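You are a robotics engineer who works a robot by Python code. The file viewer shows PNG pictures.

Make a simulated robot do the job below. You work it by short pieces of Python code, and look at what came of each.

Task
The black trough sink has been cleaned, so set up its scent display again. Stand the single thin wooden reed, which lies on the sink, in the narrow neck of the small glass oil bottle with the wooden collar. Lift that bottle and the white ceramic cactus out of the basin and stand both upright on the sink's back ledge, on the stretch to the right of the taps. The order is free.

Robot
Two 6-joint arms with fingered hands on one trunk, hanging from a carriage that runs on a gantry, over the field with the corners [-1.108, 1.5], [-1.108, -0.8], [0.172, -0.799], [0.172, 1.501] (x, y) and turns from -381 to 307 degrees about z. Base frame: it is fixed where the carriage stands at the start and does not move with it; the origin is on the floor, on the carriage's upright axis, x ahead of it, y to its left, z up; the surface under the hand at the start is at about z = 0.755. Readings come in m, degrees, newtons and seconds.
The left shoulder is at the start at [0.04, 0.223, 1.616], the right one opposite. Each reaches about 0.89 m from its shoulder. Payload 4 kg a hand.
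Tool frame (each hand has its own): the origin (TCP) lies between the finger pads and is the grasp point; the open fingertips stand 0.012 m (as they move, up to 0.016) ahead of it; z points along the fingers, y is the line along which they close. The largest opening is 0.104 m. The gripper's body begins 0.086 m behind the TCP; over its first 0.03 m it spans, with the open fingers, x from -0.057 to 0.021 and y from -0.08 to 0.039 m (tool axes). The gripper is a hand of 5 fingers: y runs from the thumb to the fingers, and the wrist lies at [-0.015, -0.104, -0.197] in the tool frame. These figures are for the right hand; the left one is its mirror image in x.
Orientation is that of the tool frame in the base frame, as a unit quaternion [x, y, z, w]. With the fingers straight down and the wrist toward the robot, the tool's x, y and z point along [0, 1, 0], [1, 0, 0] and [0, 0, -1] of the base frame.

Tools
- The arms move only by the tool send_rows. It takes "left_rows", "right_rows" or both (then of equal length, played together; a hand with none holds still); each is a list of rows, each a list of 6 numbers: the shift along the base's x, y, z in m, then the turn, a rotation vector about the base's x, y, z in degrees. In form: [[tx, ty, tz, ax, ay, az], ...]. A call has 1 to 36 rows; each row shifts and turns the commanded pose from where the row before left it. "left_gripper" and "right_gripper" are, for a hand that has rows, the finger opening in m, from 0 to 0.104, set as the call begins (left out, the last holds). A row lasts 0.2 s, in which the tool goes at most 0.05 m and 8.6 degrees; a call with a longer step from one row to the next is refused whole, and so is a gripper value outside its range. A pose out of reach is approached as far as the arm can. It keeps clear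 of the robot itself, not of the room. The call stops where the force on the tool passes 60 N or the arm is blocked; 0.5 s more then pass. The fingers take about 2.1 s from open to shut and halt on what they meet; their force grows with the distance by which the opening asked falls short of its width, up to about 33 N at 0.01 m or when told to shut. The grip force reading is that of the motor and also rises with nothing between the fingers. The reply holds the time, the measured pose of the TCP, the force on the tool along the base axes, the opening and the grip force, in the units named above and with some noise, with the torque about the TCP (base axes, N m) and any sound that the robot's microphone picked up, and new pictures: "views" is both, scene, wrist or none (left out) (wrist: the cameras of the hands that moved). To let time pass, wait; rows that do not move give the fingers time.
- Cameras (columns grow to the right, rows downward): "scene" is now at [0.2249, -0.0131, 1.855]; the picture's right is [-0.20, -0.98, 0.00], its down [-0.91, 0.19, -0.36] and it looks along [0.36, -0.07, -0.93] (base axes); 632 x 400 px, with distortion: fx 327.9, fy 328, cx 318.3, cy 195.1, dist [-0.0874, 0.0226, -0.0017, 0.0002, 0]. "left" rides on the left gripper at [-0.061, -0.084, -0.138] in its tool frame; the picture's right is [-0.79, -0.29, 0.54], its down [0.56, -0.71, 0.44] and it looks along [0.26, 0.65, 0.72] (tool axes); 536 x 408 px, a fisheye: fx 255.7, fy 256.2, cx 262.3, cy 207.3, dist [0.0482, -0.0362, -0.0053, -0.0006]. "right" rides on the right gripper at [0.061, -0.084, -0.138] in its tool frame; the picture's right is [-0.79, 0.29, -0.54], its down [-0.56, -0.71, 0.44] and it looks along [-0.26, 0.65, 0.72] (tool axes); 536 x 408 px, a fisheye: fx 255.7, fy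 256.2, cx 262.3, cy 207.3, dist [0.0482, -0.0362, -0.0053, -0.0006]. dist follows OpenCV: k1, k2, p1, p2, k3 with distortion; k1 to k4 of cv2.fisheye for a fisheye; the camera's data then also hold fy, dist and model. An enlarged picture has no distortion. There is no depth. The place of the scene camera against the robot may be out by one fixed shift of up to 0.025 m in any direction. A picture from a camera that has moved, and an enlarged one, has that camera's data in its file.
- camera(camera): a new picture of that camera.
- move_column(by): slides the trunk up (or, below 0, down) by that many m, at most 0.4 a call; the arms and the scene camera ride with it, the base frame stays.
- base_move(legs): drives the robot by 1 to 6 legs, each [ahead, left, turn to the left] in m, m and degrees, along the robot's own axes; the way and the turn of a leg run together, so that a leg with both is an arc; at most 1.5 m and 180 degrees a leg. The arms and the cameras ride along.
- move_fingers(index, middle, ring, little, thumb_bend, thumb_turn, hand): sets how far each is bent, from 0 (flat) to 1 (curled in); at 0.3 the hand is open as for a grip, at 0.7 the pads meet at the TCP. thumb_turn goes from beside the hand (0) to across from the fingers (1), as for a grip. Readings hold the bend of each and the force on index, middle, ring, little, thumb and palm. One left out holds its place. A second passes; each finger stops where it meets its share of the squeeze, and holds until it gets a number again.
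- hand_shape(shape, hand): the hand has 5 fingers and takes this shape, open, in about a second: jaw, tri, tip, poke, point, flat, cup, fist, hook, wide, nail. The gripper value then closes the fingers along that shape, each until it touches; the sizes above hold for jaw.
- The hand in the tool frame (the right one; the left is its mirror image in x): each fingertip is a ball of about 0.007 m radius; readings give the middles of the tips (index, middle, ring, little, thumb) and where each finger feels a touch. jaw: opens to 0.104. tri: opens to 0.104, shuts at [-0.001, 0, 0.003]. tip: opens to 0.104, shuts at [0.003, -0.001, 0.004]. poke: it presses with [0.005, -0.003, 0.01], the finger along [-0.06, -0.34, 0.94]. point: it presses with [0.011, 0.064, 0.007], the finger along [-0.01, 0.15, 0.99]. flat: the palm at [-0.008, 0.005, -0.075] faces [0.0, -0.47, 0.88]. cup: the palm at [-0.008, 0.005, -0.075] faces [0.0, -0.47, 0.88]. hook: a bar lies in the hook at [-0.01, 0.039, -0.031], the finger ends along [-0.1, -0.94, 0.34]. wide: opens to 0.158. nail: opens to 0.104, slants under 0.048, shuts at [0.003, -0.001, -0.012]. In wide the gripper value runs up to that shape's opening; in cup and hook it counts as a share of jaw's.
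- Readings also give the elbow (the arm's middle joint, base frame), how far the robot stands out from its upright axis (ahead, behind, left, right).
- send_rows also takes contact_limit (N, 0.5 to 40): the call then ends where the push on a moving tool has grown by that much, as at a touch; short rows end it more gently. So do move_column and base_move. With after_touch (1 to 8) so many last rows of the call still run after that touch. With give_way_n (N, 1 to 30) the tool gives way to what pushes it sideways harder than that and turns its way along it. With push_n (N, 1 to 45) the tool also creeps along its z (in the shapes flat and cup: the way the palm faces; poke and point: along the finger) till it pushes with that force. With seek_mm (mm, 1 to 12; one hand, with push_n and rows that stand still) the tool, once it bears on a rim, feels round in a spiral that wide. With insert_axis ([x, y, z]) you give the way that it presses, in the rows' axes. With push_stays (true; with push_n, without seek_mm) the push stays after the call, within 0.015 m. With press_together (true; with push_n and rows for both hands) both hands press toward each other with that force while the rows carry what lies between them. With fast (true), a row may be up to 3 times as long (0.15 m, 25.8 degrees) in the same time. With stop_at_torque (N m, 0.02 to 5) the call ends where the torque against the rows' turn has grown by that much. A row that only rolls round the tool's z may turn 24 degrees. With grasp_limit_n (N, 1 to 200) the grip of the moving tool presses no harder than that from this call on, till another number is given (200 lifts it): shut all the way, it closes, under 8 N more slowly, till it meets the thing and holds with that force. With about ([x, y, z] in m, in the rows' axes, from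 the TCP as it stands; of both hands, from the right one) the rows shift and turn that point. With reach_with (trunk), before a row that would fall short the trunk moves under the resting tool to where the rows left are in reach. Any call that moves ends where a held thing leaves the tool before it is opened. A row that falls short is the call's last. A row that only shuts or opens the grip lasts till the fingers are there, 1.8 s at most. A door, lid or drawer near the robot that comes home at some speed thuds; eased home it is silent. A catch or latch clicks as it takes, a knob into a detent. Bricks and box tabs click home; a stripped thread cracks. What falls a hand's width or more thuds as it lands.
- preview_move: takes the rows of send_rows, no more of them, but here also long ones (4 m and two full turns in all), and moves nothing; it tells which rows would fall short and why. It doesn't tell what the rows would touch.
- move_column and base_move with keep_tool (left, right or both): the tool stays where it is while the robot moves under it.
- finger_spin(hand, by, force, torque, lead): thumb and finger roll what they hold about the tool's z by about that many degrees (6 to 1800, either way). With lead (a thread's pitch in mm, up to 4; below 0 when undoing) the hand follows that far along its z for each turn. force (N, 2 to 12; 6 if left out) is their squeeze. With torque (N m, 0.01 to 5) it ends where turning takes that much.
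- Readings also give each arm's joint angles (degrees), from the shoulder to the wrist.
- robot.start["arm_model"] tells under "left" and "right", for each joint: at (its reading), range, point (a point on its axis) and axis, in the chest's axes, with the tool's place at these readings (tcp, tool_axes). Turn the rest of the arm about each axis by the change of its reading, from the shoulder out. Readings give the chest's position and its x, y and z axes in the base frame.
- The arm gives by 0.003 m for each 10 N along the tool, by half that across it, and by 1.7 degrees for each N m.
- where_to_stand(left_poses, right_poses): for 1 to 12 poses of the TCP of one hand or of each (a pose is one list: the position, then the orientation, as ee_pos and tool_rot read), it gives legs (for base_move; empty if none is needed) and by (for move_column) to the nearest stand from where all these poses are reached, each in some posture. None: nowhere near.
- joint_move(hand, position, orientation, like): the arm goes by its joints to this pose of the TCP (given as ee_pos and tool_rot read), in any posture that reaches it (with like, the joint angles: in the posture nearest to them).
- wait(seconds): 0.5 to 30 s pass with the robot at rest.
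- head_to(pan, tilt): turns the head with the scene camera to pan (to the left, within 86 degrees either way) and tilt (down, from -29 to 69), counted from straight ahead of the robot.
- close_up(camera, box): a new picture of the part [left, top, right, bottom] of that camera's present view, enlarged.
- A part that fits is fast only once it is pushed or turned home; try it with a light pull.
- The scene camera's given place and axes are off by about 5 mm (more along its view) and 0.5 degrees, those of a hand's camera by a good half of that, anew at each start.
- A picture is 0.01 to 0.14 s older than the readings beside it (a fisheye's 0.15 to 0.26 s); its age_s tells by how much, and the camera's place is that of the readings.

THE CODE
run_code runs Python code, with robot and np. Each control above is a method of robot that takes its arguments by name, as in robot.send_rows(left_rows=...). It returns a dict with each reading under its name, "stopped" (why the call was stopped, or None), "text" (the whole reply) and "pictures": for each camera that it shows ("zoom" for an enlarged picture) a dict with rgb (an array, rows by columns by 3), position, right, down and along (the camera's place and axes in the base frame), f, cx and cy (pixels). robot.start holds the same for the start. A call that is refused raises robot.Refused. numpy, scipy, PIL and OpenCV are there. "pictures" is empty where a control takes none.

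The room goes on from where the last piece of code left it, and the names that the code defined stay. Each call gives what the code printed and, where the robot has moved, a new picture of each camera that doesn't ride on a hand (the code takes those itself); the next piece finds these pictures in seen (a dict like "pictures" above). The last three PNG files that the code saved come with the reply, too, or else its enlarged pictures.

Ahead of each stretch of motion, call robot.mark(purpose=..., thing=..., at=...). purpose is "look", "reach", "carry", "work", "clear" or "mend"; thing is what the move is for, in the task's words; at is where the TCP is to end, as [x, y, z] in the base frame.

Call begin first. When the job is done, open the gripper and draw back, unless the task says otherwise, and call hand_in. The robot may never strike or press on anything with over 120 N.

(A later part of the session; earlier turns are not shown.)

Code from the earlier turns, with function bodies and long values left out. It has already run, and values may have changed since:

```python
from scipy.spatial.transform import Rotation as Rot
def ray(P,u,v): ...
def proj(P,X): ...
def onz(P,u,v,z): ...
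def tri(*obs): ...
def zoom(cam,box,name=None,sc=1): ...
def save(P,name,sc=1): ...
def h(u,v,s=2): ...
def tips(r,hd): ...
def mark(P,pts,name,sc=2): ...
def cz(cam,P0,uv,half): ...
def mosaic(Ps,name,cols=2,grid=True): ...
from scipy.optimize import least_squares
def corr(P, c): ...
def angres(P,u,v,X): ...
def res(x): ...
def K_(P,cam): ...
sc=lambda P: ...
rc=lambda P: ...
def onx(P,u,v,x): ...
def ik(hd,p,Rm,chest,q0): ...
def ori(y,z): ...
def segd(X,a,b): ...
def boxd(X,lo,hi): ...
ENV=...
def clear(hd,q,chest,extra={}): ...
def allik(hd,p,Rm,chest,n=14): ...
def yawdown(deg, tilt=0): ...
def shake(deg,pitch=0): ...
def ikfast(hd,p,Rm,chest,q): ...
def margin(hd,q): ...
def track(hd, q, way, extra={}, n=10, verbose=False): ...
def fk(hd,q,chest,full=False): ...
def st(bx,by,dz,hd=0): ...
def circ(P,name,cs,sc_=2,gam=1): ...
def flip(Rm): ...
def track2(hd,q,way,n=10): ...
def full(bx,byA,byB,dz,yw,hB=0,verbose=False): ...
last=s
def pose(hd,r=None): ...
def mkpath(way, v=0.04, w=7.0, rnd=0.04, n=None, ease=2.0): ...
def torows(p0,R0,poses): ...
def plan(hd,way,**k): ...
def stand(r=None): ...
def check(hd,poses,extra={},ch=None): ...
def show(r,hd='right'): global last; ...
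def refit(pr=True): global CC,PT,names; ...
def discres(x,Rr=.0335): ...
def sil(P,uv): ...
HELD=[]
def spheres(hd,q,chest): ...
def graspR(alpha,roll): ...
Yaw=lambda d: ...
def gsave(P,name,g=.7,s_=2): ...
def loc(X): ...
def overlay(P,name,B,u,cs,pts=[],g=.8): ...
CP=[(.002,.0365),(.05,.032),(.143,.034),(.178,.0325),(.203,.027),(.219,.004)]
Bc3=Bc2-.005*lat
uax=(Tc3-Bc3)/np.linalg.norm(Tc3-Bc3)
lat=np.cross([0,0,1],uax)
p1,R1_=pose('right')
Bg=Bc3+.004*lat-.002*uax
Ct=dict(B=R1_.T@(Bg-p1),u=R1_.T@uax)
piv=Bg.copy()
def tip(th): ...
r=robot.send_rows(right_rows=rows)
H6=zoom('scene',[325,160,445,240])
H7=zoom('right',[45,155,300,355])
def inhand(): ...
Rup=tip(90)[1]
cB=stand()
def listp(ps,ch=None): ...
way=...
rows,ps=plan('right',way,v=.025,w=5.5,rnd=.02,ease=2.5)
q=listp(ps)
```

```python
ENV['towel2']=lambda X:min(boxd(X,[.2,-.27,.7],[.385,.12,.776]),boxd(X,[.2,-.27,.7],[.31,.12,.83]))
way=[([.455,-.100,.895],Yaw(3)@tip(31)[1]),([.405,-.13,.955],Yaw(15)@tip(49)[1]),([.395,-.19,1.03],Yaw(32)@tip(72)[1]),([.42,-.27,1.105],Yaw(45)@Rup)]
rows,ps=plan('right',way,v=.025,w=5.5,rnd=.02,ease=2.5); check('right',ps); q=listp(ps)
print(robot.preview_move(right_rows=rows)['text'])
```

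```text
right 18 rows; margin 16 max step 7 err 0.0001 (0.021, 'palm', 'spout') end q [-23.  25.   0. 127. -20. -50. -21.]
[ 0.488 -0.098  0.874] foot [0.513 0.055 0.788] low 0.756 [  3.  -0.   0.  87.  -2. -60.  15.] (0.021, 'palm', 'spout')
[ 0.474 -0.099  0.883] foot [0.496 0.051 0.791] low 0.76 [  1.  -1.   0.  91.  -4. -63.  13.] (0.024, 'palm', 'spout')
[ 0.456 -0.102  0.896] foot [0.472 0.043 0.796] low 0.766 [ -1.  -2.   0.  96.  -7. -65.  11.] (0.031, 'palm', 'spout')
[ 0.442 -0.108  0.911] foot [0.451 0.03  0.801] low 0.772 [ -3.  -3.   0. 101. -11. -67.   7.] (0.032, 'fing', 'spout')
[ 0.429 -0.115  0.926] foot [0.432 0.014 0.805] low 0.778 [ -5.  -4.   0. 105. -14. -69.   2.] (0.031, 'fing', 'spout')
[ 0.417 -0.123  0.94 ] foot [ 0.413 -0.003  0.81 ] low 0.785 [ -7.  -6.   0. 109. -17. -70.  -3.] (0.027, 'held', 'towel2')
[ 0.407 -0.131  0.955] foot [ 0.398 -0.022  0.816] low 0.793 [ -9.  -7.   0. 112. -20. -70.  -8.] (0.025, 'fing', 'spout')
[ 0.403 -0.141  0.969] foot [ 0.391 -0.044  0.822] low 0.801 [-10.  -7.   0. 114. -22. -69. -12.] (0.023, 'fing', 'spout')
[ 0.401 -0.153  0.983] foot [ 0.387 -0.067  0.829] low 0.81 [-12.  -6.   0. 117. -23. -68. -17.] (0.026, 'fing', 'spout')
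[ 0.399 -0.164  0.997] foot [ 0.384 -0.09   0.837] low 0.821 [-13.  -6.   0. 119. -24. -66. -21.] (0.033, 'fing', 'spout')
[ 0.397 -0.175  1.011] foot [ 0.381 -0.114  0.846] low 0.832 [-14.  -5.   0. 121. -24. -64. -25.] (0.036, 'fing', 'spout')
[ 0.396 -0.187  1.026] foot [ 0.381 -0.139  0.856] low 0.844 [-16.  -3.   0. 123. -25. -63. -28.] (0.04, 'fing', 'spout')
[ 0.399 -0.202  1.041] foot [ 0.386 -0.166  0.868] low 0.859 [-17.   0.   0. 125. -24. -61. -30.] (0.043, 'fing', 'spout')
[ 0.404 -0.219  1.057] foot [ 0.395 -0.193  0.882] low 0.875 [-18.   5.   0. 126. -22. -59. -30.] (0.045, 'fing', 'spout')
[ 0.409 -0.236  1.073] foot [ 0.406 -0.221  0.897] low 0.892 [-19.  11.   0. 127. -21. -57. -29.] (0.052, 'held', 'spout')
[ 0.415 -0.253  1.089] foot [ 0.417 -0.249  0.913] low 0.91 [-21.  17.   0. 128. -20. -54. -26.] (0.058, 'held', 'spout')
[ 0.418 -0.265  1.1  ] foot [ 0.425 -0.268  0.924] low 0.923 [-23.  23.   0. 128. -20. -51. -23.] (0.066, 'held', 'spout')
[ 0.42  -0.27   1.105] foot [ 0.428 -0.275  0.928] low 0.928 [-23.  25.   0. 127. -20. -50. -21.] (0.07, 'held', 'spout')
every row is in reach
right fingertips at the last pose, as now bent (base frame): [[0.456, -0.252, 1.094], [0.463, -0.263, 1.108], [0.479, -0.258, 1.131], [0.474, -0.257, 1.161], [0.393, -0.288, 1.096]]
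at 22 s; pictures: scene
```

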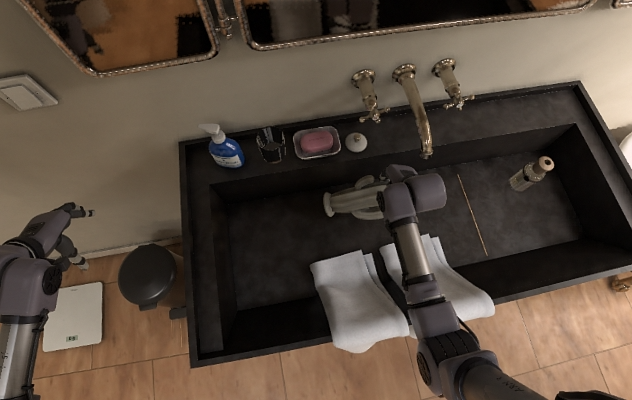

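```python
way=[([.458,-.097,.903],Yaw(3)@tip(34)[1]),([.41,-.122,.972],Yaw(16)@tip(54)[1]),([.40,-.17,1.045],Yaw(32)@tip(74)[1]),([.41,-.20,1.12],Yaw(48)@Rup)]
rows,ps=plan('right',way,v=.022,w=5,rnd=.02,ease=2.5); check('right',ps)
pv=robot.preview_move(right_rows=rows)['text']; print(pv)
if 'every row is in reach' in pv:
    robot.mark(purpose='carry',thing='white ceramic cactus',at=[.652,-.465,1.073])
    r=robot.send_rows(right_rows=rows); show(r); print(r['right_fingertips'])
    H7=zoom('right',[45,155,300,355]); B_,u_=inhand(); S_=robot.camera(camera='scene')['pictures']['scene']
    H6=cz('scene',S_,proj(sc(S_),B_+.11*u_),45)
    overlay(rc(H7),'a.png',*inhand(),CP);overlay(sc(H6),'b.png',*inhand(),CP)
else: listp(ps)
```

```text
right 20 rows; margin 9 max step 5 err 0.0 (0.017, 'fing', 'spout') end q [-20.   1.   0. 135. -20. -54. -49.]
right hand would fall short: row 10, 11, 12, 13, 14, 15, 16, 17, 18, 19, 20 (row 10: the arm would meet the robot's body; short by 0.015 m and 4.0 degrees; another posture of the arm reaches the last pose; with reach_with the robot looks for a place from which the rows are in reach)
right fingertips at the last pose, as now bent (base frame): [[0.446, -0.18, 1.109], [0.453, -0.19, 1.123], [0.468, -0.184, 1.146], [0.464, -0.184, 1.176], [0.384, -0.219, 1.111]]
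[ 0.489 -0.098  0.874] foot [0.515 0.055 0.788] low 0.756 [  4.  -0.   0.  87.  -2. -60.  15.] (0.021, 'palm', 'spout')
[ 0.479 -0.097  0.883] foot [0.502 0.051 0.79 ] low 0.759 [  2.  -2.   0.  90.  -5. -63.  14.] (0.022, 'palm', 'spout')
[ 0.465 -0.098  0.897] foot [0.483 0.045 0.795] low 0.765 [  0.  -4.   0.  94. -10. -65.  11.] (0.028, 'palm', 'spout')
[ 0.453 -0.1    0.911] foot [0.466 0.036 0.799] low 0.771 [ -1.  -5.   0.  98. -14. -67.   8.] (0.027, 'fing', 'spout')
[ 0.443 -0.105  0.924] foot [0.451 0.024 0.804] low 0.777 [ -3.  -7.   0. 102. -17. -68.   4.] (0.024, 'fing', 'spout')
[ 0.434 -0.11   0.938] foot [0.436 0.011 0.809] low 0.783 [ -4.  -8.   0. 105. -20. -69.  -0.] (0.025, 'fing', 'spout')
[ 0.425 -0.114  0.951] foot [ 0.422 -0.003  0.814] low 0.79 [ -6. -10.   0. 108. -23. -69.  -5.] (0.018, 'fing', 'spout')
[ 0.416 -0.12   0.964] foot [ 0.409 -0.018  0.82 ] low 0.798 [ -7. -11.   0. 111. -26. -69.  -9.] (0.017, 'fing', 'spout')
[ 0.41  -0.126  0.978] foot [ 0.4   -0.034  0.827] low 0.807 [ -9. -12.   0. 113. -28. -68. -14.] (0.019, 'fing', 'spout')
[ 0.407 -0.135  0.991] foot [ 0.395 -0.053  0.835] low 0.817 [-10. -12.   0. 115. -30. -67. -18.] (0.024, 'fing', 'spout')
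[ 0.406 -0.143  1.004] foot [ 0.392 -0.072  0.843] low 0.827 [-11. -12.   0. 118. -30. -66. -23.] (0.028, 'fing', 'spout')
[ 0.404 -0.152  1.017] foot [ 0.39  -0.091  0.852] low 0.838 [-12. -12.   0. 120. -31. -64. -27.] (0.029, 'fing', 'spout')
[ 0.402 -0.161  1.031] foot [ 0.388 -0.111  0.862] low 0.85 [-13. -11.   0. 122. -30. -63. -31.] (0.034, 'fing', 'spout')
[ 0.401 -0.169  1.044] foot [ 0.388 -0.129  0.873] low 0.863 [-14. -10.   0. 124. -30. -61. -35.] (0.041, 'fing', 'spout')
[ 0.402 -0.176  1.059] foot [ 0.392 -0.146  0.885] low 0.877 [-15.  -9.   0. 127. -29. -60. -38.] (0.048, 'fing', 'spout')
[ 0.404 -0.182  1.074] foot [ 0.398 -0.161  0.899] low 0.893 [-16.  -8.   0. 129. -27. -58. -42.] (0.054, 'fing', 'spout')
[ 0.406 -0.188  1.09 ] foot [ 0.404 -0.176  0.913] low 0.91 [-17.  -6.   0. 131. -25. -57. -45.] (0.059, 'held', 'spout')
[ 0.408 -0.194  1.105] foot [ 0.411 -0.191  0.929] low 0.927 [-19.  -3.   0. 133. -22. -55. -47.] (0.057, 'held', 'spout')
[ 0.409 -0.198  1.116] foot [ 0.416 -0.201  0.939] low 0.938 [-19.  -0.   0. 135. -21. -54. -48.] (0.054, 'held', 'spout')
[ 0.41 -0.2   1.12] foot [ 0.418 -0.205  0.943] low 0.943 [-20.   1.   0. 135. -20. -54. -49.] (0.054, 'held', 'spout')
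at 22 s; pictures: scene
```

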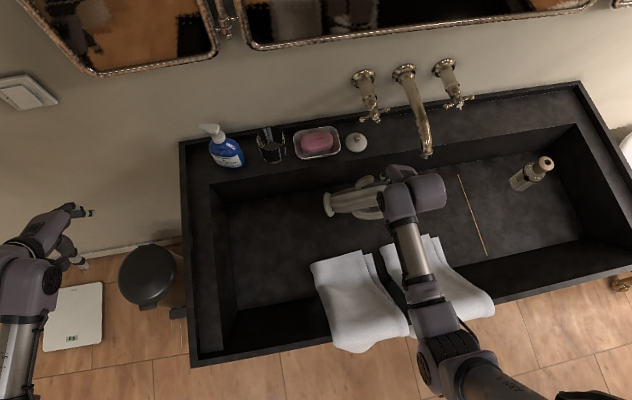

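```python
way=[([.455,-.100,.897],Yaw(3)@tip(31)[1]),([.402,-.133,.963],Yaw(16)@tip(50)[1]),([.395,-.19,1.035],Yaw(32)@tip(72)[1]),([.415,-.225,1.12],Yaw(50)@Rup)]
rows,ps=plan('right',way,v=.022,w=5,rnd=.02,ease=2.5); check('right',ps)
pv=robot.preview_move(right_rows=rows)['text']; print(pv)
if 'every row is in reach' in pv:
    robot.mark(purpose='carry',thing='white ceramic cactus',at=[.652,-.465,1.073])
    r=robot.send_rows(right_rows=rows); show(r); print(r['right_fingertips'])
    H7=zoom('right',[45,155,300,355]); B_,u_=inhand(); S_=robot.camera(camera='scene')['pictures']['scene']
    H6=cz('scene',S_,proj(sc(S_),B_+.11*u_),45)
    overlay(rc(H7),'a.png',*inhand(),CP);overlay(sc(H6),'b.png',*inhand(),CP)
else: listp(ps)
```

```text
right 20 rows; margin 10 max step 5 err 0.0 (0.021, 'palm', 'spout') end q [-22.  14.   0. 134. -16. -53. -38.]
every row is in reach
right fingertips at the last pose, as now bent (base frame): [[0.45, -0.204, 1.109], [0.458, -0.214, 1.124], [0.473, -0.207, 1.147], [0.468, -0.207, 1.177], [0.39, -0.245, 1.112]]
stopped None t 26.9
  ee_pos [0.4135, -0.2243, 1.1204]
  tool_rot [0.417, 0.77, -0.232, 0.423]
  ft_force [0.3, -0.5, -3.5]
  wrist_torque [0.08, 0.07, 0.01]
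  opening 0.0553
  grip_force 15.3
  shape fingers
  bend [0.42, 0.4, 0.3, 0.3, 0.36, 0.95]
  finger forces [9.6, 5.5, 0.0, 0.0, 15.2, 0.1]
  joint angles [-22.1, 13.6, 0.0, 134.3, -16.4, -53.1, -38.5]
  base [0.0015, 0.1606, 0.6] [0.0003, 0.1636, 1.4469]
  | right_touch: [[0.0084, 0.0368, 0.0081], [-0.0103, 0.0389, 0.0111], -, -, [0.0059, -0.0247, 0.008]]
  | right joints allow a turn about the tool's z of: [210.0, -70.0]
[[0.0091, 0.0411, 0.0071], [-0.0101, 0.0427, 0.0103], [-0.0312, 0.0589, -0.0002], [-0.0552, 0.0556, -0.0179], [0.0065, -0.0281, 0.0071]]
at 27 s; pictures: scene, a.png, b.png
```

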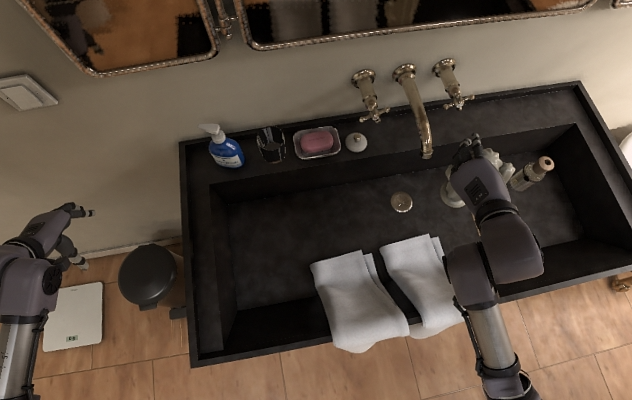

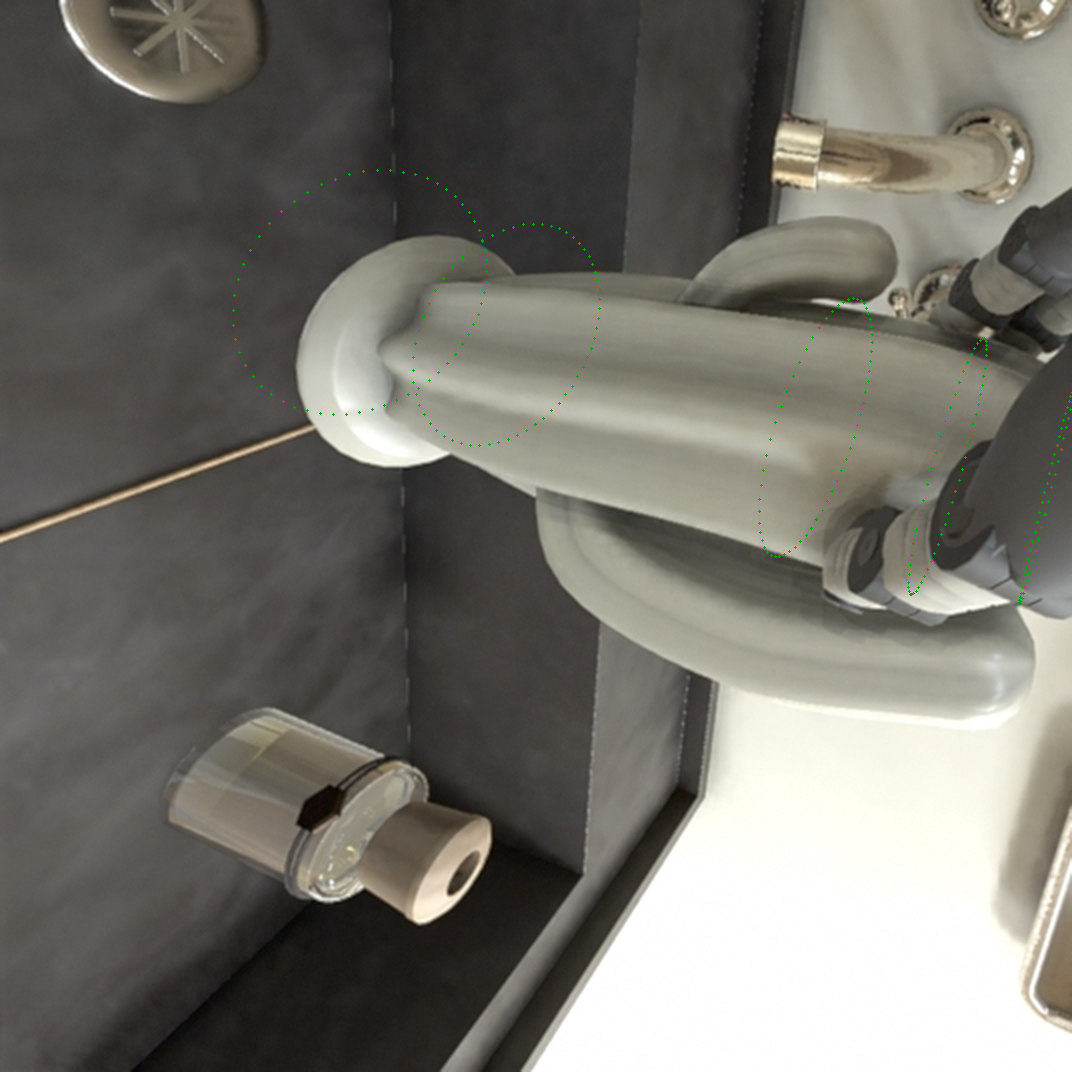

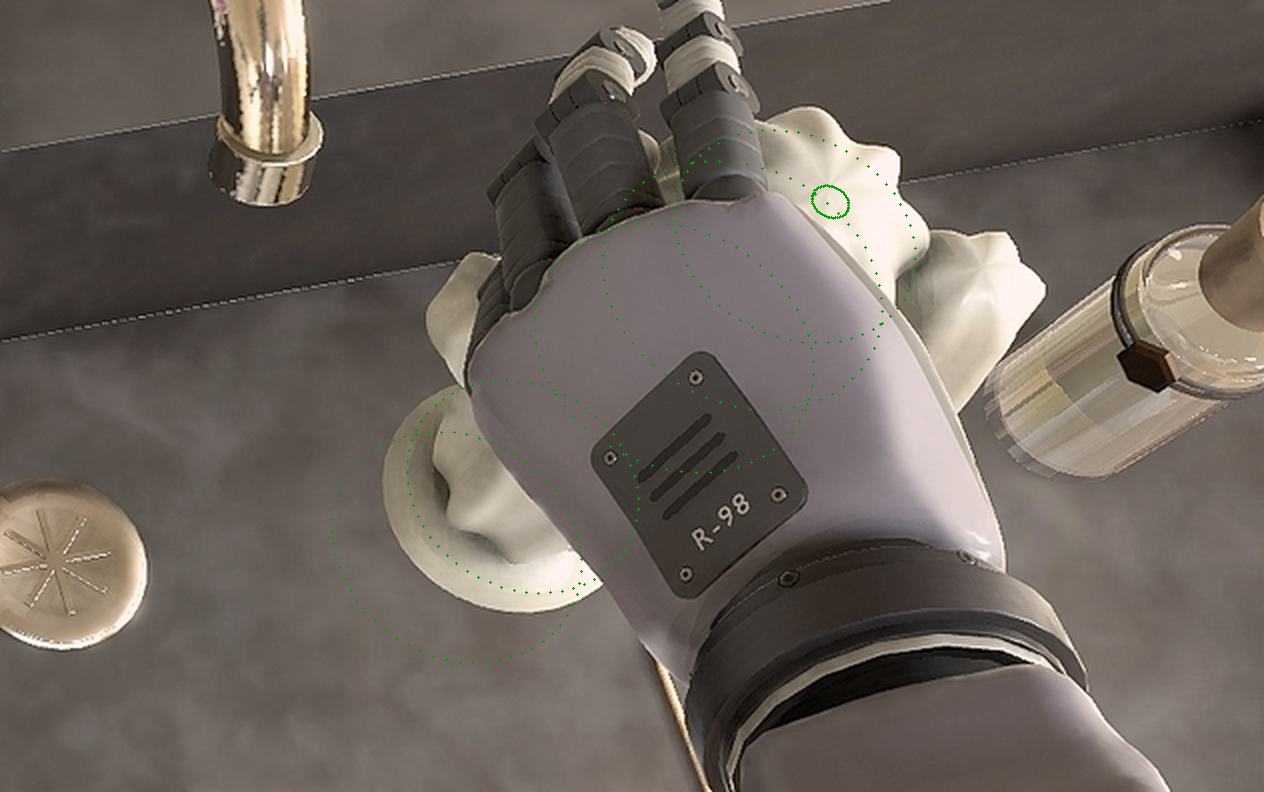

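```python
def fitcactus(rims,tops,trunk,B0,u0):
    def f(x):
        B=x[:3];u=u0+np.array([x[3],x[4],0]);u/=np.linalg.norm(u);out=[]
        for P,pts in rims:
            for uv in pts:
                o,d=ray(P,*h(*uv)); c=B+.003*u; X=o+d*((c-o)@u)/(d@u); out.append(np.linalg.norm(X-c)-x[5])
        for P,uv in tops:
            o,d=ray(P,*h(*uv)); out+=list(2*np.cross(d,B+.2185*u-o))
        for P,a,b in trunk:
            v=[]
            for uv in (a,b):
                o,d=ray(P,*h(*uv)); n=np.cross(u,d);n/=np.linalg.norm(n); v.append((o-B)@n)
            out.append(sum(v)*.3)
        out.append((x[5]-.0362))
        return np.array(out)*1000
    so=least_squares(f,np.r_[B0,0,0,.036],x_scale=.01); x=so.x;u=u0+np.array([x[3],x[4],0]);u/=np.linalg.norm(u)
    print('rms mm',np.sqrt(np.mean(so.fun**2)).round(2),'B',x[:3].round(4).tolist(),'u',u.round(4).tolist(),'r',x[5].round(4),'tilt',np.degrees(np.arccos(u[2])).round(1)); return x[:3],u
rimH=[(515,272),(490,250),(440,236),(390,245),(340,275),(310,315),(297,370),(310,420),(345,455),(390,467),(430,461),(448,453)]
rimS=[(462,386),(420,405),(392,440),(383,485),(395,535),(425,575),(470,600),(530,612),(575,603),(602,582)]
B_,u_=fitcactus([(rc(H7),rimH),(sc(H6),rimS)],[(sc(H6),(833,185))],[],*inhand())
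p,Rm=pose('right'); Ct0=dict(Ct); Ct=dict(B=Rm.T@(B_-p),u=Rm.T@u_); print(Ct0,Ct)
overlay(rc(H7),'a.png',*inhand(),CP);overlay(sc(H6),'b.png',*inhand(),CP)
```

```text
rms mm 0.64 B [0.4328, -0.2485, 0.9476] u [-0.037, 0.0866, 0.9956] r 0.037 tilt 5.4
{'B': array([0.145, 0.005, 0.101]), 'u': array([-0.847, -0.004, -0.531])} {'B': array([0.13 , 0.004, 0.118]), 'u': array([-0.792,  0.012, -0.61 ])}
at 27 s; pictures: a.png, b.png
```

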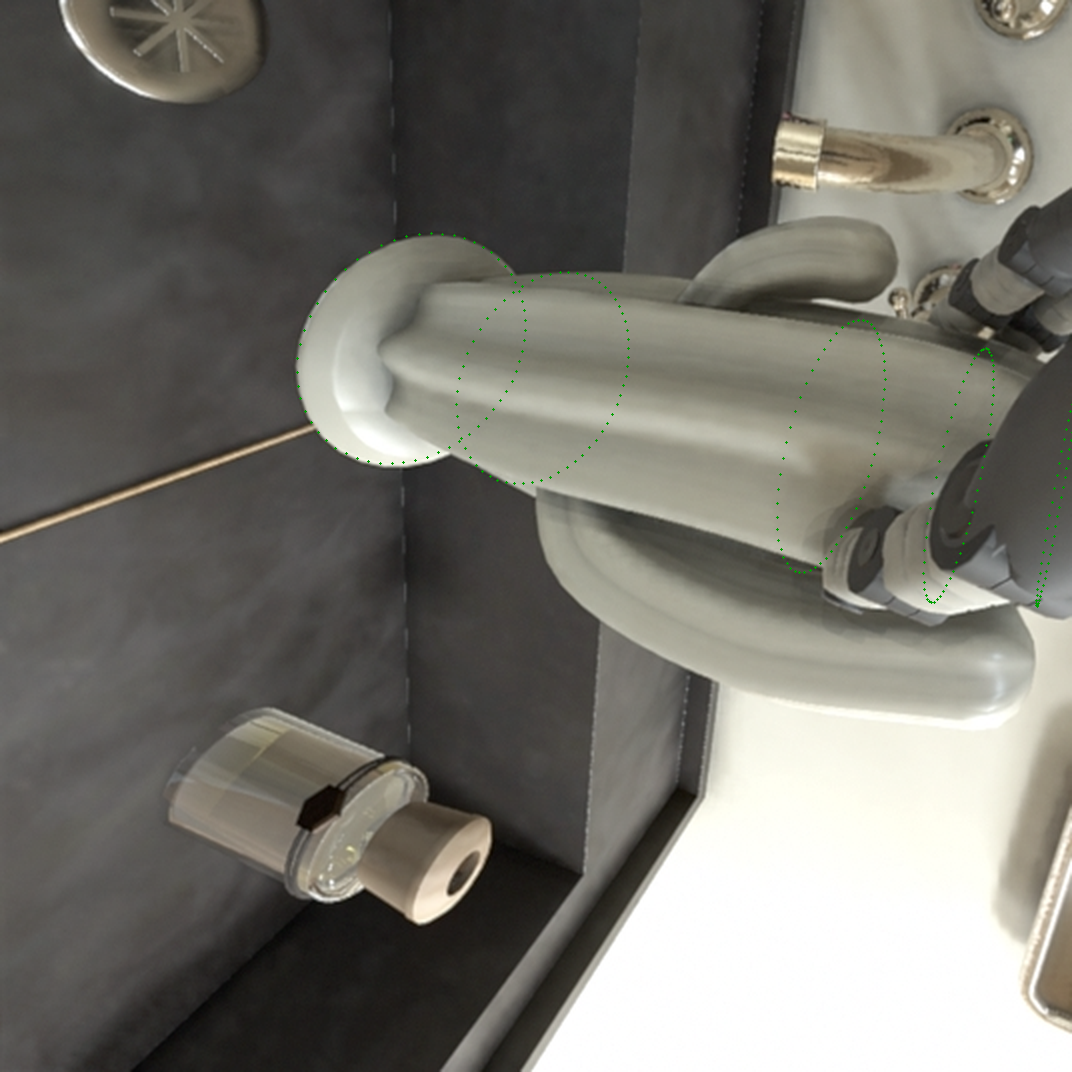

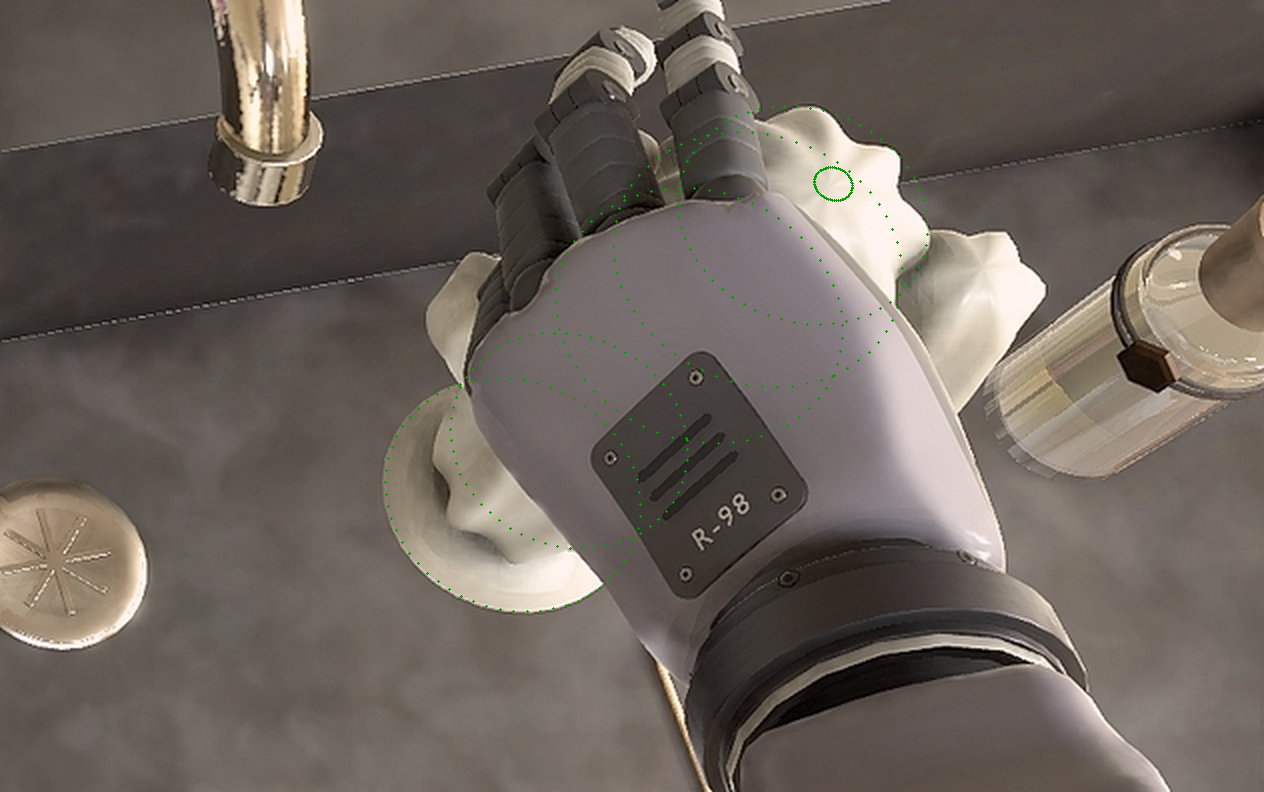

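```python
robot.mark(purpose='carry',thing='white ceramic cactus',at=[.65,-.48,1.072])
r=robot.base_move(legs=[[0,-.32,0]]); show(r); print(r['right_fingertips'],r['left_ee_pos'])
H7=zoom('right',[45,155,300,355]); B_,u_=inhand(); S_=robot.camera(camera='scene')['pictures']['scene']
H6=cz('scene',S_,proj(sc(S_),B_+.11*u_),45)
overlay(rc(H7),'a.png',*inhand(),CP);overlay(sc(H6),'b.png',*inhand(),CP)
```

```text
stopped None t 28.8
  ee_pos [0.4159, -0.5457, 1.1216]
  tool_rot [0.418, 0.769, -0.234, 0.424]
  ft_force [-0.1, -0.6, -2.9]
  wrist_torque [0.12, 0.05, 0.02]
  opening 0.055
  grip_force 14.8
  shape fingers
  bend [0.42, 0.4, 0.3, 0.3, 0.36, 0.95]
  finger forces [9.1, 5.6, 0.1, 0.0, 15.0, 0.1]
  joint angles [-22.0, 13.9, 0.0, 134.2, -16.4, -53.0, -38.2]
  base [0.0019, -0.1519, 0.5] [0.0036, -0.1545, 1.4471]
  | right_touch: [[0.0078, 0.0366, 0.0081], [-0.0086, 0.0386, 0.0106], -, -, [0.0063, -0.0258, 0.0077]]
[[0.0091, 0.0411, 0.0071], [-0.0101, 0.0427, 0.0103], [-0.0312, 0.0589, -0.0002], [-0.0552, 0.0556, -0.0179], [0.0081, -0.0287, 0.0065]] [0.4611, 0.2888, 1.0288]
at 29 s; pictures: scene, a.png, b.png
```

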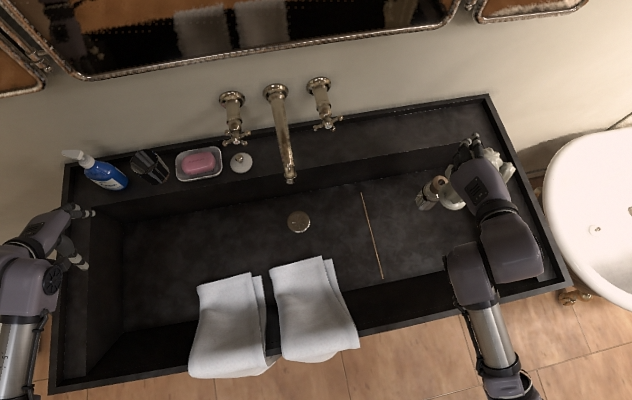

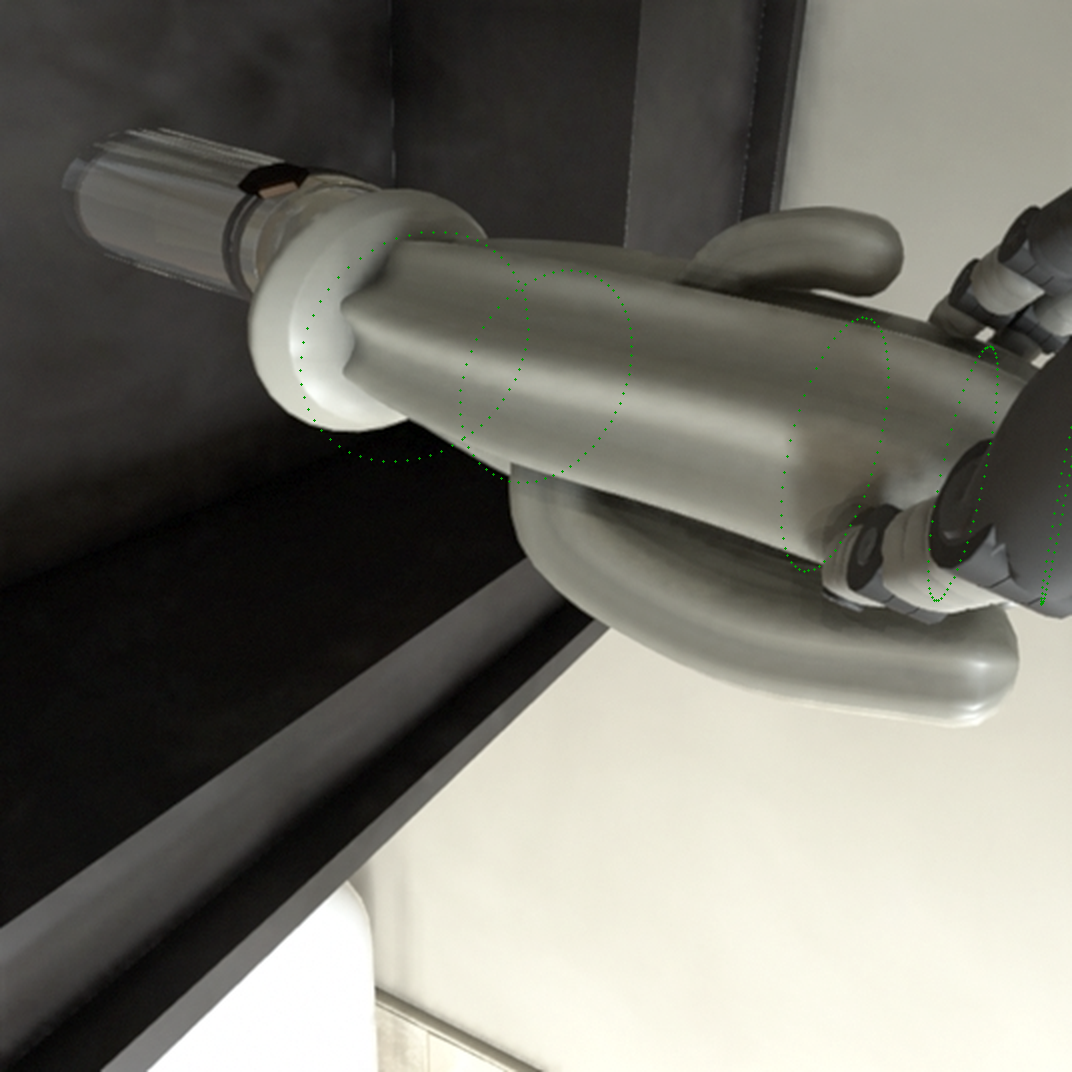

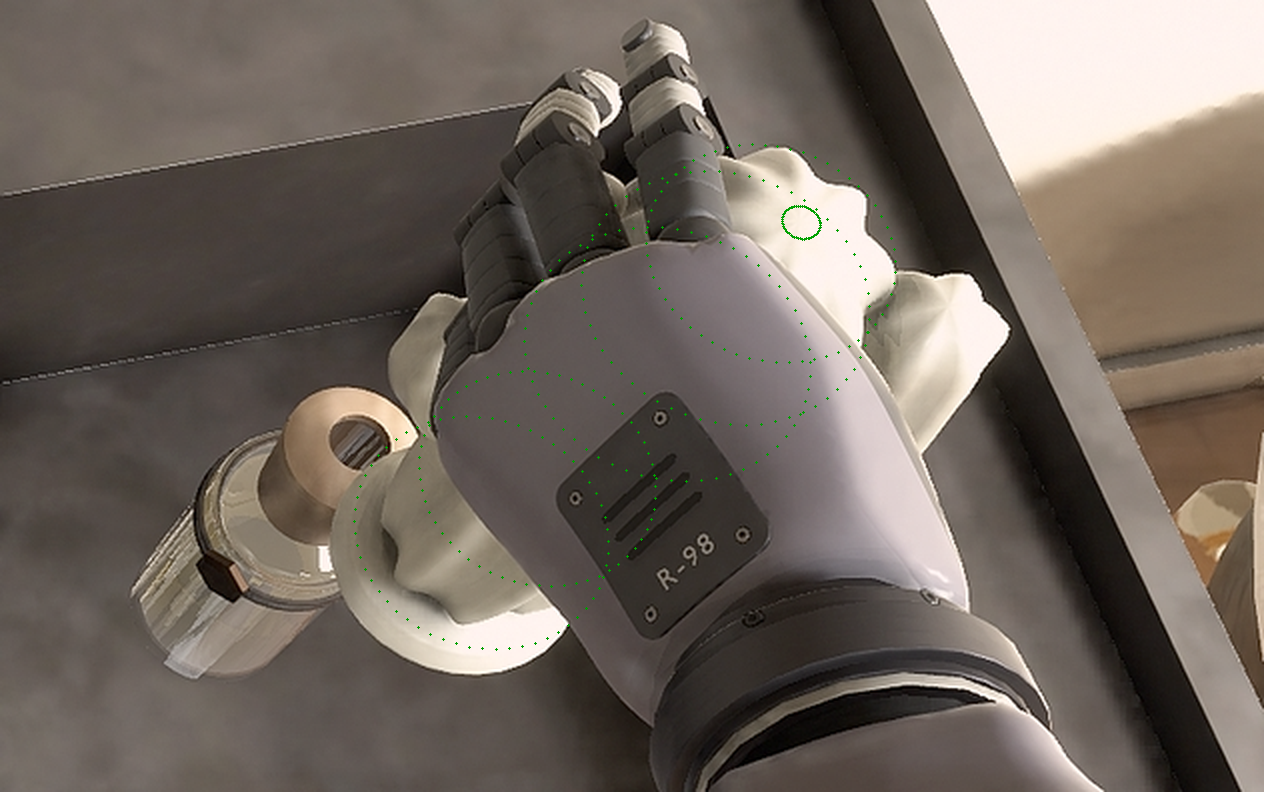

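```python
rimH=[(487,238),(455,203),(395,189),(340,201),(290,232),(260,280),(248,335),(260,385),(295,419),(345,432),(390,426)]
rimS=[(400,450),(365,468),(340,500),(330,545),(342,595),(372,638),(420,665),(475,675),(530,660),(565,628)]
B_,u_=fitcactus([(rc(H7),rimH),(sc(H6),rimS)],[(sc(H6),(800,226))],[],*inhand())
p,Rm=pose('right'); Ct=dict(B=Rm.T@(B_-p),u=Rm.T@u_); print(Ct)
def upright(Rm,yaw=0):
    u=Rm@Ct['u']; ax=np.cross(u,[0,0,1.]); Q=Rot.from_rotvec(ax/np.linalg.norm(ax)*np.arccos(u[2])).as_matrix(); return Yaw(yaw)@Q@Rm
Rl=upright(Rm,36); print(Rl)
foot=np.array([.655,-.475,.896]); ph=foot+[0,0,.018]-Rl@Ct['B']; print(ph)
way=[([.53,-.51,1.118],upright(Rm,18)),([ph[0]-.03,ph[1]-.005,ph[2]+.015],upright(Rm,33)),(ph,Rl)]
rows,ps=plan('right',way,v=.022,w=5,rnd=.025,ease=3); check('right',ps); q=listp(ps)
print(robot.preview_move(right_rows=rows)['text'])
```

```text
rms mm 1.71 B [0.4295, -0.5602, 0.9412] u [-0.0022, 0.0225, 0.9997] r 0.037 tilt 1.3
{'B': array([0.142, 0.005, 0.112]), 'u': array([-0.836,  0.005, -0.548])}
[[-0.509  0.362  0.781]
 [ 0.202  0.932 -0.3  ]
 [-0.836  0.005 -0.548]]
[ 0.638 -0.474  1.095]
right 14 rows; margin 10 max step 5 err 0.0001 (0.016, 'held', 'ledge') end q [ 13.  16.   0. 102.  36. -53. -87.]
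[ 0.421 -0.544  1.121] foot [ 0.434 -0.558  0.941] low 0.94 [-22.  15.   0. 134. -15. -53. -38.] (0.144, 'held', 'ledge')
[ 0.432 -0.541  1.121] foot [ 0.446 -0.554  0.941] low 0.94 [-20.  15.   0. 133. -13. -53. -41.] (0.133, 'held', 'ledge')
[ 0.45  -0.535  1.121] foot [ 0.464 -0.547  0.94 ] low 0.939 [-17.  15.   0. 132.  -9. -53. -44.] (0.118, 'held', 'ledge')
[ 0.47  -0.529  1.12 ] foot [ 0.485 -0.539  0.939] low 0.939 [-14.  15.   0. 130.  -4. -53. -48.] (0.1, 'held', 'ledge')
[ 0.49  -0.523  1.119] foot [ 0.505 -0.532  0.939] low 0.938 [-11.  16.   0. 128.   0. -53. -52.] (0.084, 'held', 'ledge')
[ 0.509 -0.516  1.119] foot [ 0.525 -0.524  0.938] low 0.938 [ -8.  16.   0. 126.   5. -53. -56.] (0.069, 'held', 'ledge')
[ 0.529 -0.51   1.118] foot [ 0.545 -0.516  0.937] low 0.937 [ -5.  16.   0. 123.  10. -53. -60.] (0.056, 'held', 'ledge')
[ 0.549 -0.503  1.116] foot [ 0.565 -0.507  0.935] low 0.935 [ -2.  16.   0. 120.  15. -53. -65.] (0.045, 'held', 'ledge')
[ 0.568 -0.495  1.114] foot [ 0.584 -0.499  0.933] low 0.933 [  1.  17.   0. 118.  20. -53. -69.] (0.037, 'held', 'ledge')
[ 0.587 -0.488  1.112] foot [ 0.604 -0.49   0.931] low 0.931 [  4.  17.   0. 114.  25. -54. -75.] (0.033, 'held', 'ledge')
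[ 0.606 -0.481  1.108] foot [ 0.623 -0.483  0.927] low 0.927 [  8.  17.   0. 110.  30. -54. -79.] (0.029, 'held', 'ledge')
[ 0.623 -0.477  1.102] foot [ 0.64  -0.478  0.921] low 0.921 [ 10.  16.   0. 106.  33. -54. -84.] (0.023, 'held', 'ledge')
[ 0.634 -0.475  1.097] foot [ 0.651 -0.476  0.916] low 0.916 [ 12.  16.   0. 104.  35. -53. -86.] (0.018, 'held', 'ledge')
[ 0.638 -0.474  1.095] foot [ 0.655 -0.475  0.914] low 0.914 [ 13.  16.   0. 102.  36. -53. -87.] (0.016, 'held', 'ledge')
every row is in reach
right fingertips at the last pose, as now bent (base frame): [[0.653, -0.435, 1.083], [0.666, -0.438, 1.097], [0.675, -0.424, 1.12], [0.672, -0.428, 1.15], [0.628, -0.501, 1.083]]
at 29 s; pictures: scene
```

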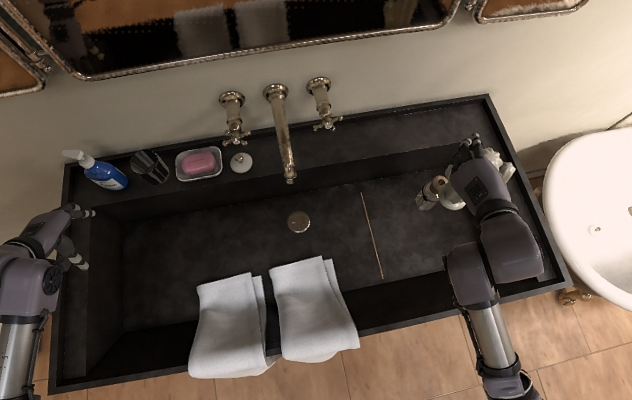

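```python
robot.mark(purpose='carry',thing='white ceramic cactus',at=[.638,-.474,1.076])
r=robot.send_rows(right_rows=rows); show(r); print(r['right_fingertips'])
H7=zoom('right',[45,155,300,355]); B_,u_=inhand(); S_=robot.camera(camera='scene')['pictures']['scene']
H6=cz('scene',S_,proj(sc(S_),B_+.11*u_),45)
overlay(rc(H7),'a.png',*inhand(),CP);overlay(sc(H6),'b.png',*inhand(),CP)
```

```text
stopped None t 32.0
  ee_pos [0.6377, -0.4735, 1.0969]
  tool_rot [0.165, 0.865, -0.085, 0.467]
  ft_force [0.2, 0.2, -3.9]
  wrist_torque [0.03, 0.08, -0.01]
  opening 0.0541
  grip_force 14.6
  shape fingers
  bend [0.42, 0.4, 0.3, 0.3, 0.36, 0.95]
  finger forces [9.1, 5.3, 0.0, 0.0, 14.4, 0.1]
  joint angles [12.9, 15.4, 0.0, 102.5, 35.4, -53.3, -87.1]
  base [0.0019, -0.1524, 0.5] [0.0028, -0.1532, 1.4479]
  | right_touch: [[0.0083, 0.0365, 0.009], [-0.0082, 0.0382, 0.0118], -, -, [0.0071, -0.0241, 0.0074]]
  | right joints allow a turn about the tool's z of: [50.0, -100.0]
[[0.0091, 0.0411, 0.0071], [-0.0101, 0.0427, 0.0103], [-0.0312, 0.0589, -0.0002], [-0.0552, 0.0556, -0.0179], [0.0081, -0.0278, 0.0068]]
at 32 s; pictures: scene, a.png, b.png
```

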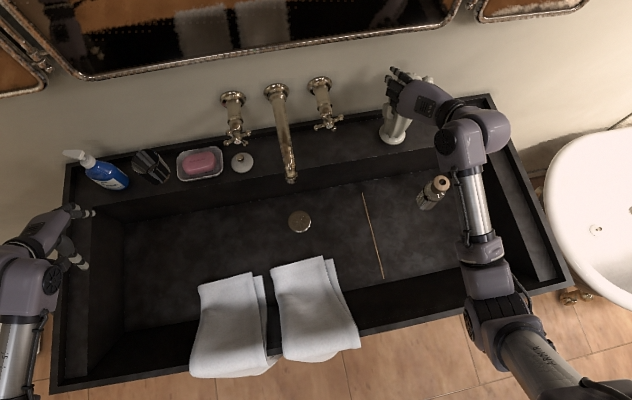

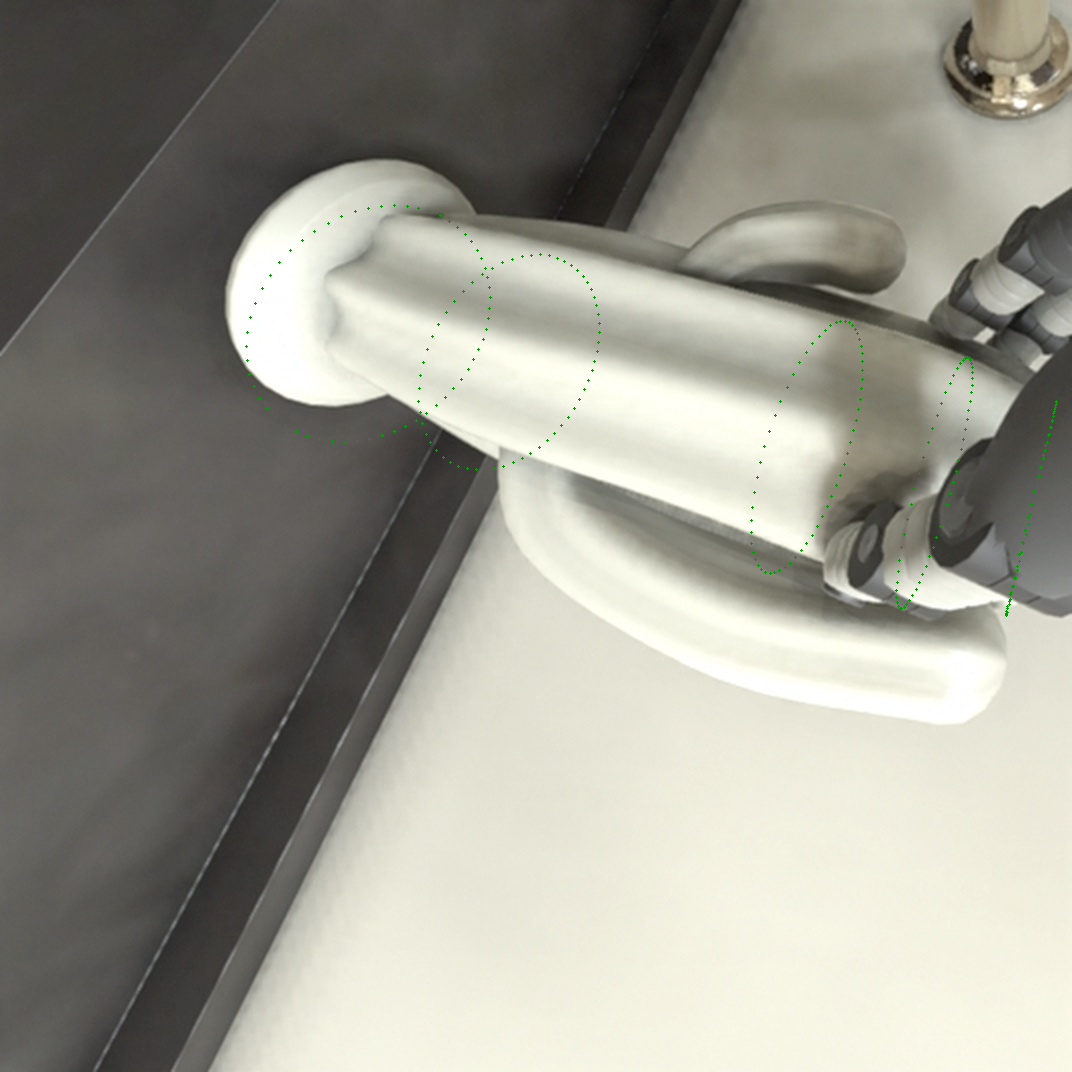

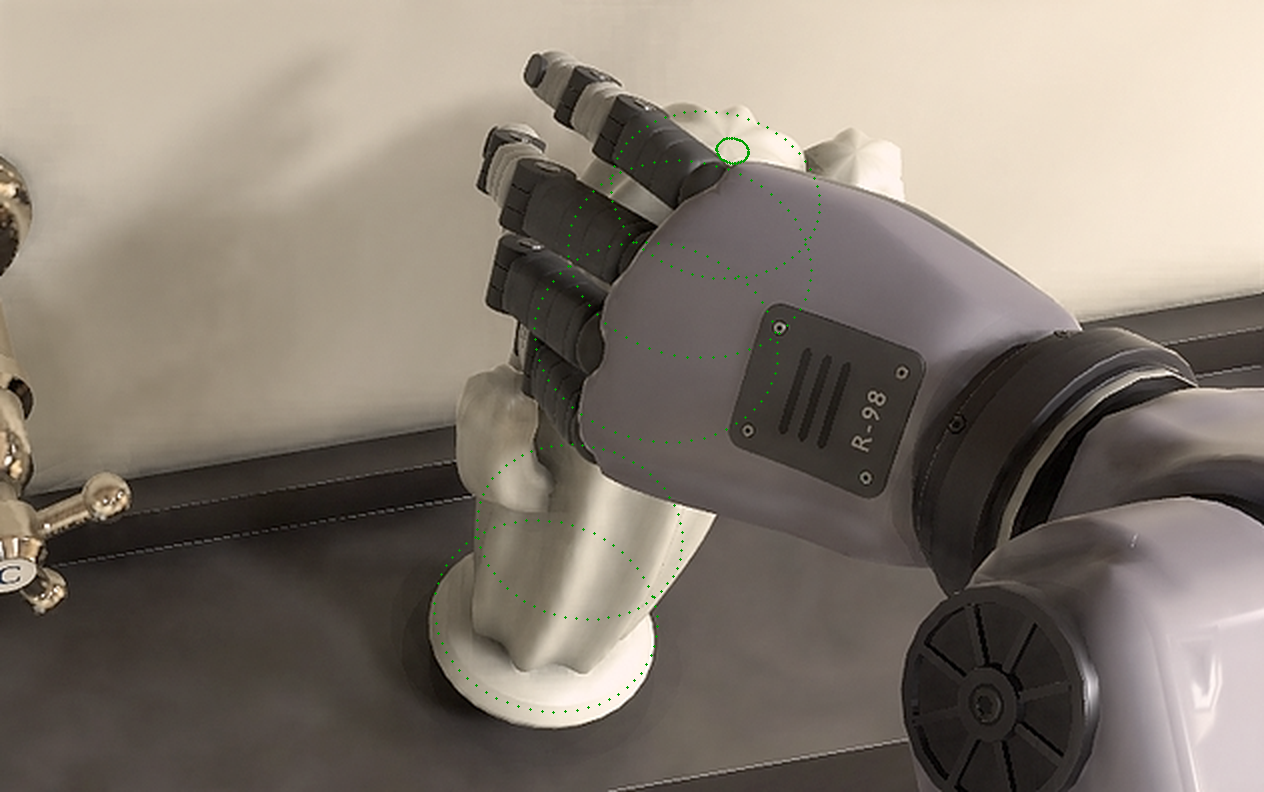

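```python
rimH=[(474,213),(440,175),(385,158),(325,168),(270,200),(238,248),(225,305),(238,358),(275,394),(325,407),(380,397)]
rimS=[(470,553),(440,582),(429,625),(442,672),(480,708),(545,728),(605,713),(643,680),(656,640)]
print('C in scene',proj(sc(H6),PT['C'])*2+.5,'seen (10,577); tapR',proj(sc(H6),PT['tapR'])*2+.5,'seen (107,497)')
print('hand only');fitcactus([(rc(H7),rimH)],[],[(rc(H7),(800,290),(790,545))],*inhand())
B_,u_=fitcactus([(rc(H7),rimH),(sc(H6),rimS)],[(sc(H6),(728,152))],[],*inhand())
for uv in [(5,352),(140,180),(275,2)]: print('ledge front',onz(rc(H7),*h(*uv),.8965))
for uv in [(100,1060),(300,690),(440,432),(660,30)]: print('ledge back',onz(rc(H7),*h(*uv),.8965))
for uv in [(640,786),(900,741)]: print('scene front',onz(sc(H6),*h(*uv),.8965))
for uv in [(100,559),(450,500)]: print('scene back',onz(sc(H6),*h(*uv),.8965))
overlay(rc(H7),'a.png',B_,u_,CP);overlay(sc(H6),'b.png',B_,u_,CP)
```

```text
C in scene [  8.446 575.924] seen (10,577); tapR [105.477 498.176] seen (107,497)
hand only
rms mm 0.18 B [0.6378, -0.4654, 0.9223] u [0.0321, -0.0274, 0.9991] r 0.0362 tilt 2.4
rms mm 2.12 B [0.6418, -0.466, 0.9208] u [0.043, -0.0237, 0.9988] r 0.0367 tilt 2.8
ledge front [ 0.597 -0.508  0.896]
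ledge front [ 0.597 -0.463  0.896]
ledge front [ 0.596 -0.407  0.896]
ledge back [ 0.715 -0.689  0.896]
ledge back [ 0.716 -0.591  0.896]
ledge back [ 0.717 -0.5    0.896]
ledge back [ 0.72  -0.3    0.896]
scene front [ 0.598 -0.494  0.896]
scene front [ 0.597 -0.584  0.896]
scene back [ 0.717 -0.339  0.896]
scene back [ 0.717 -0.462  0.896]
at 32 s; pictures: a.png, b.png
```

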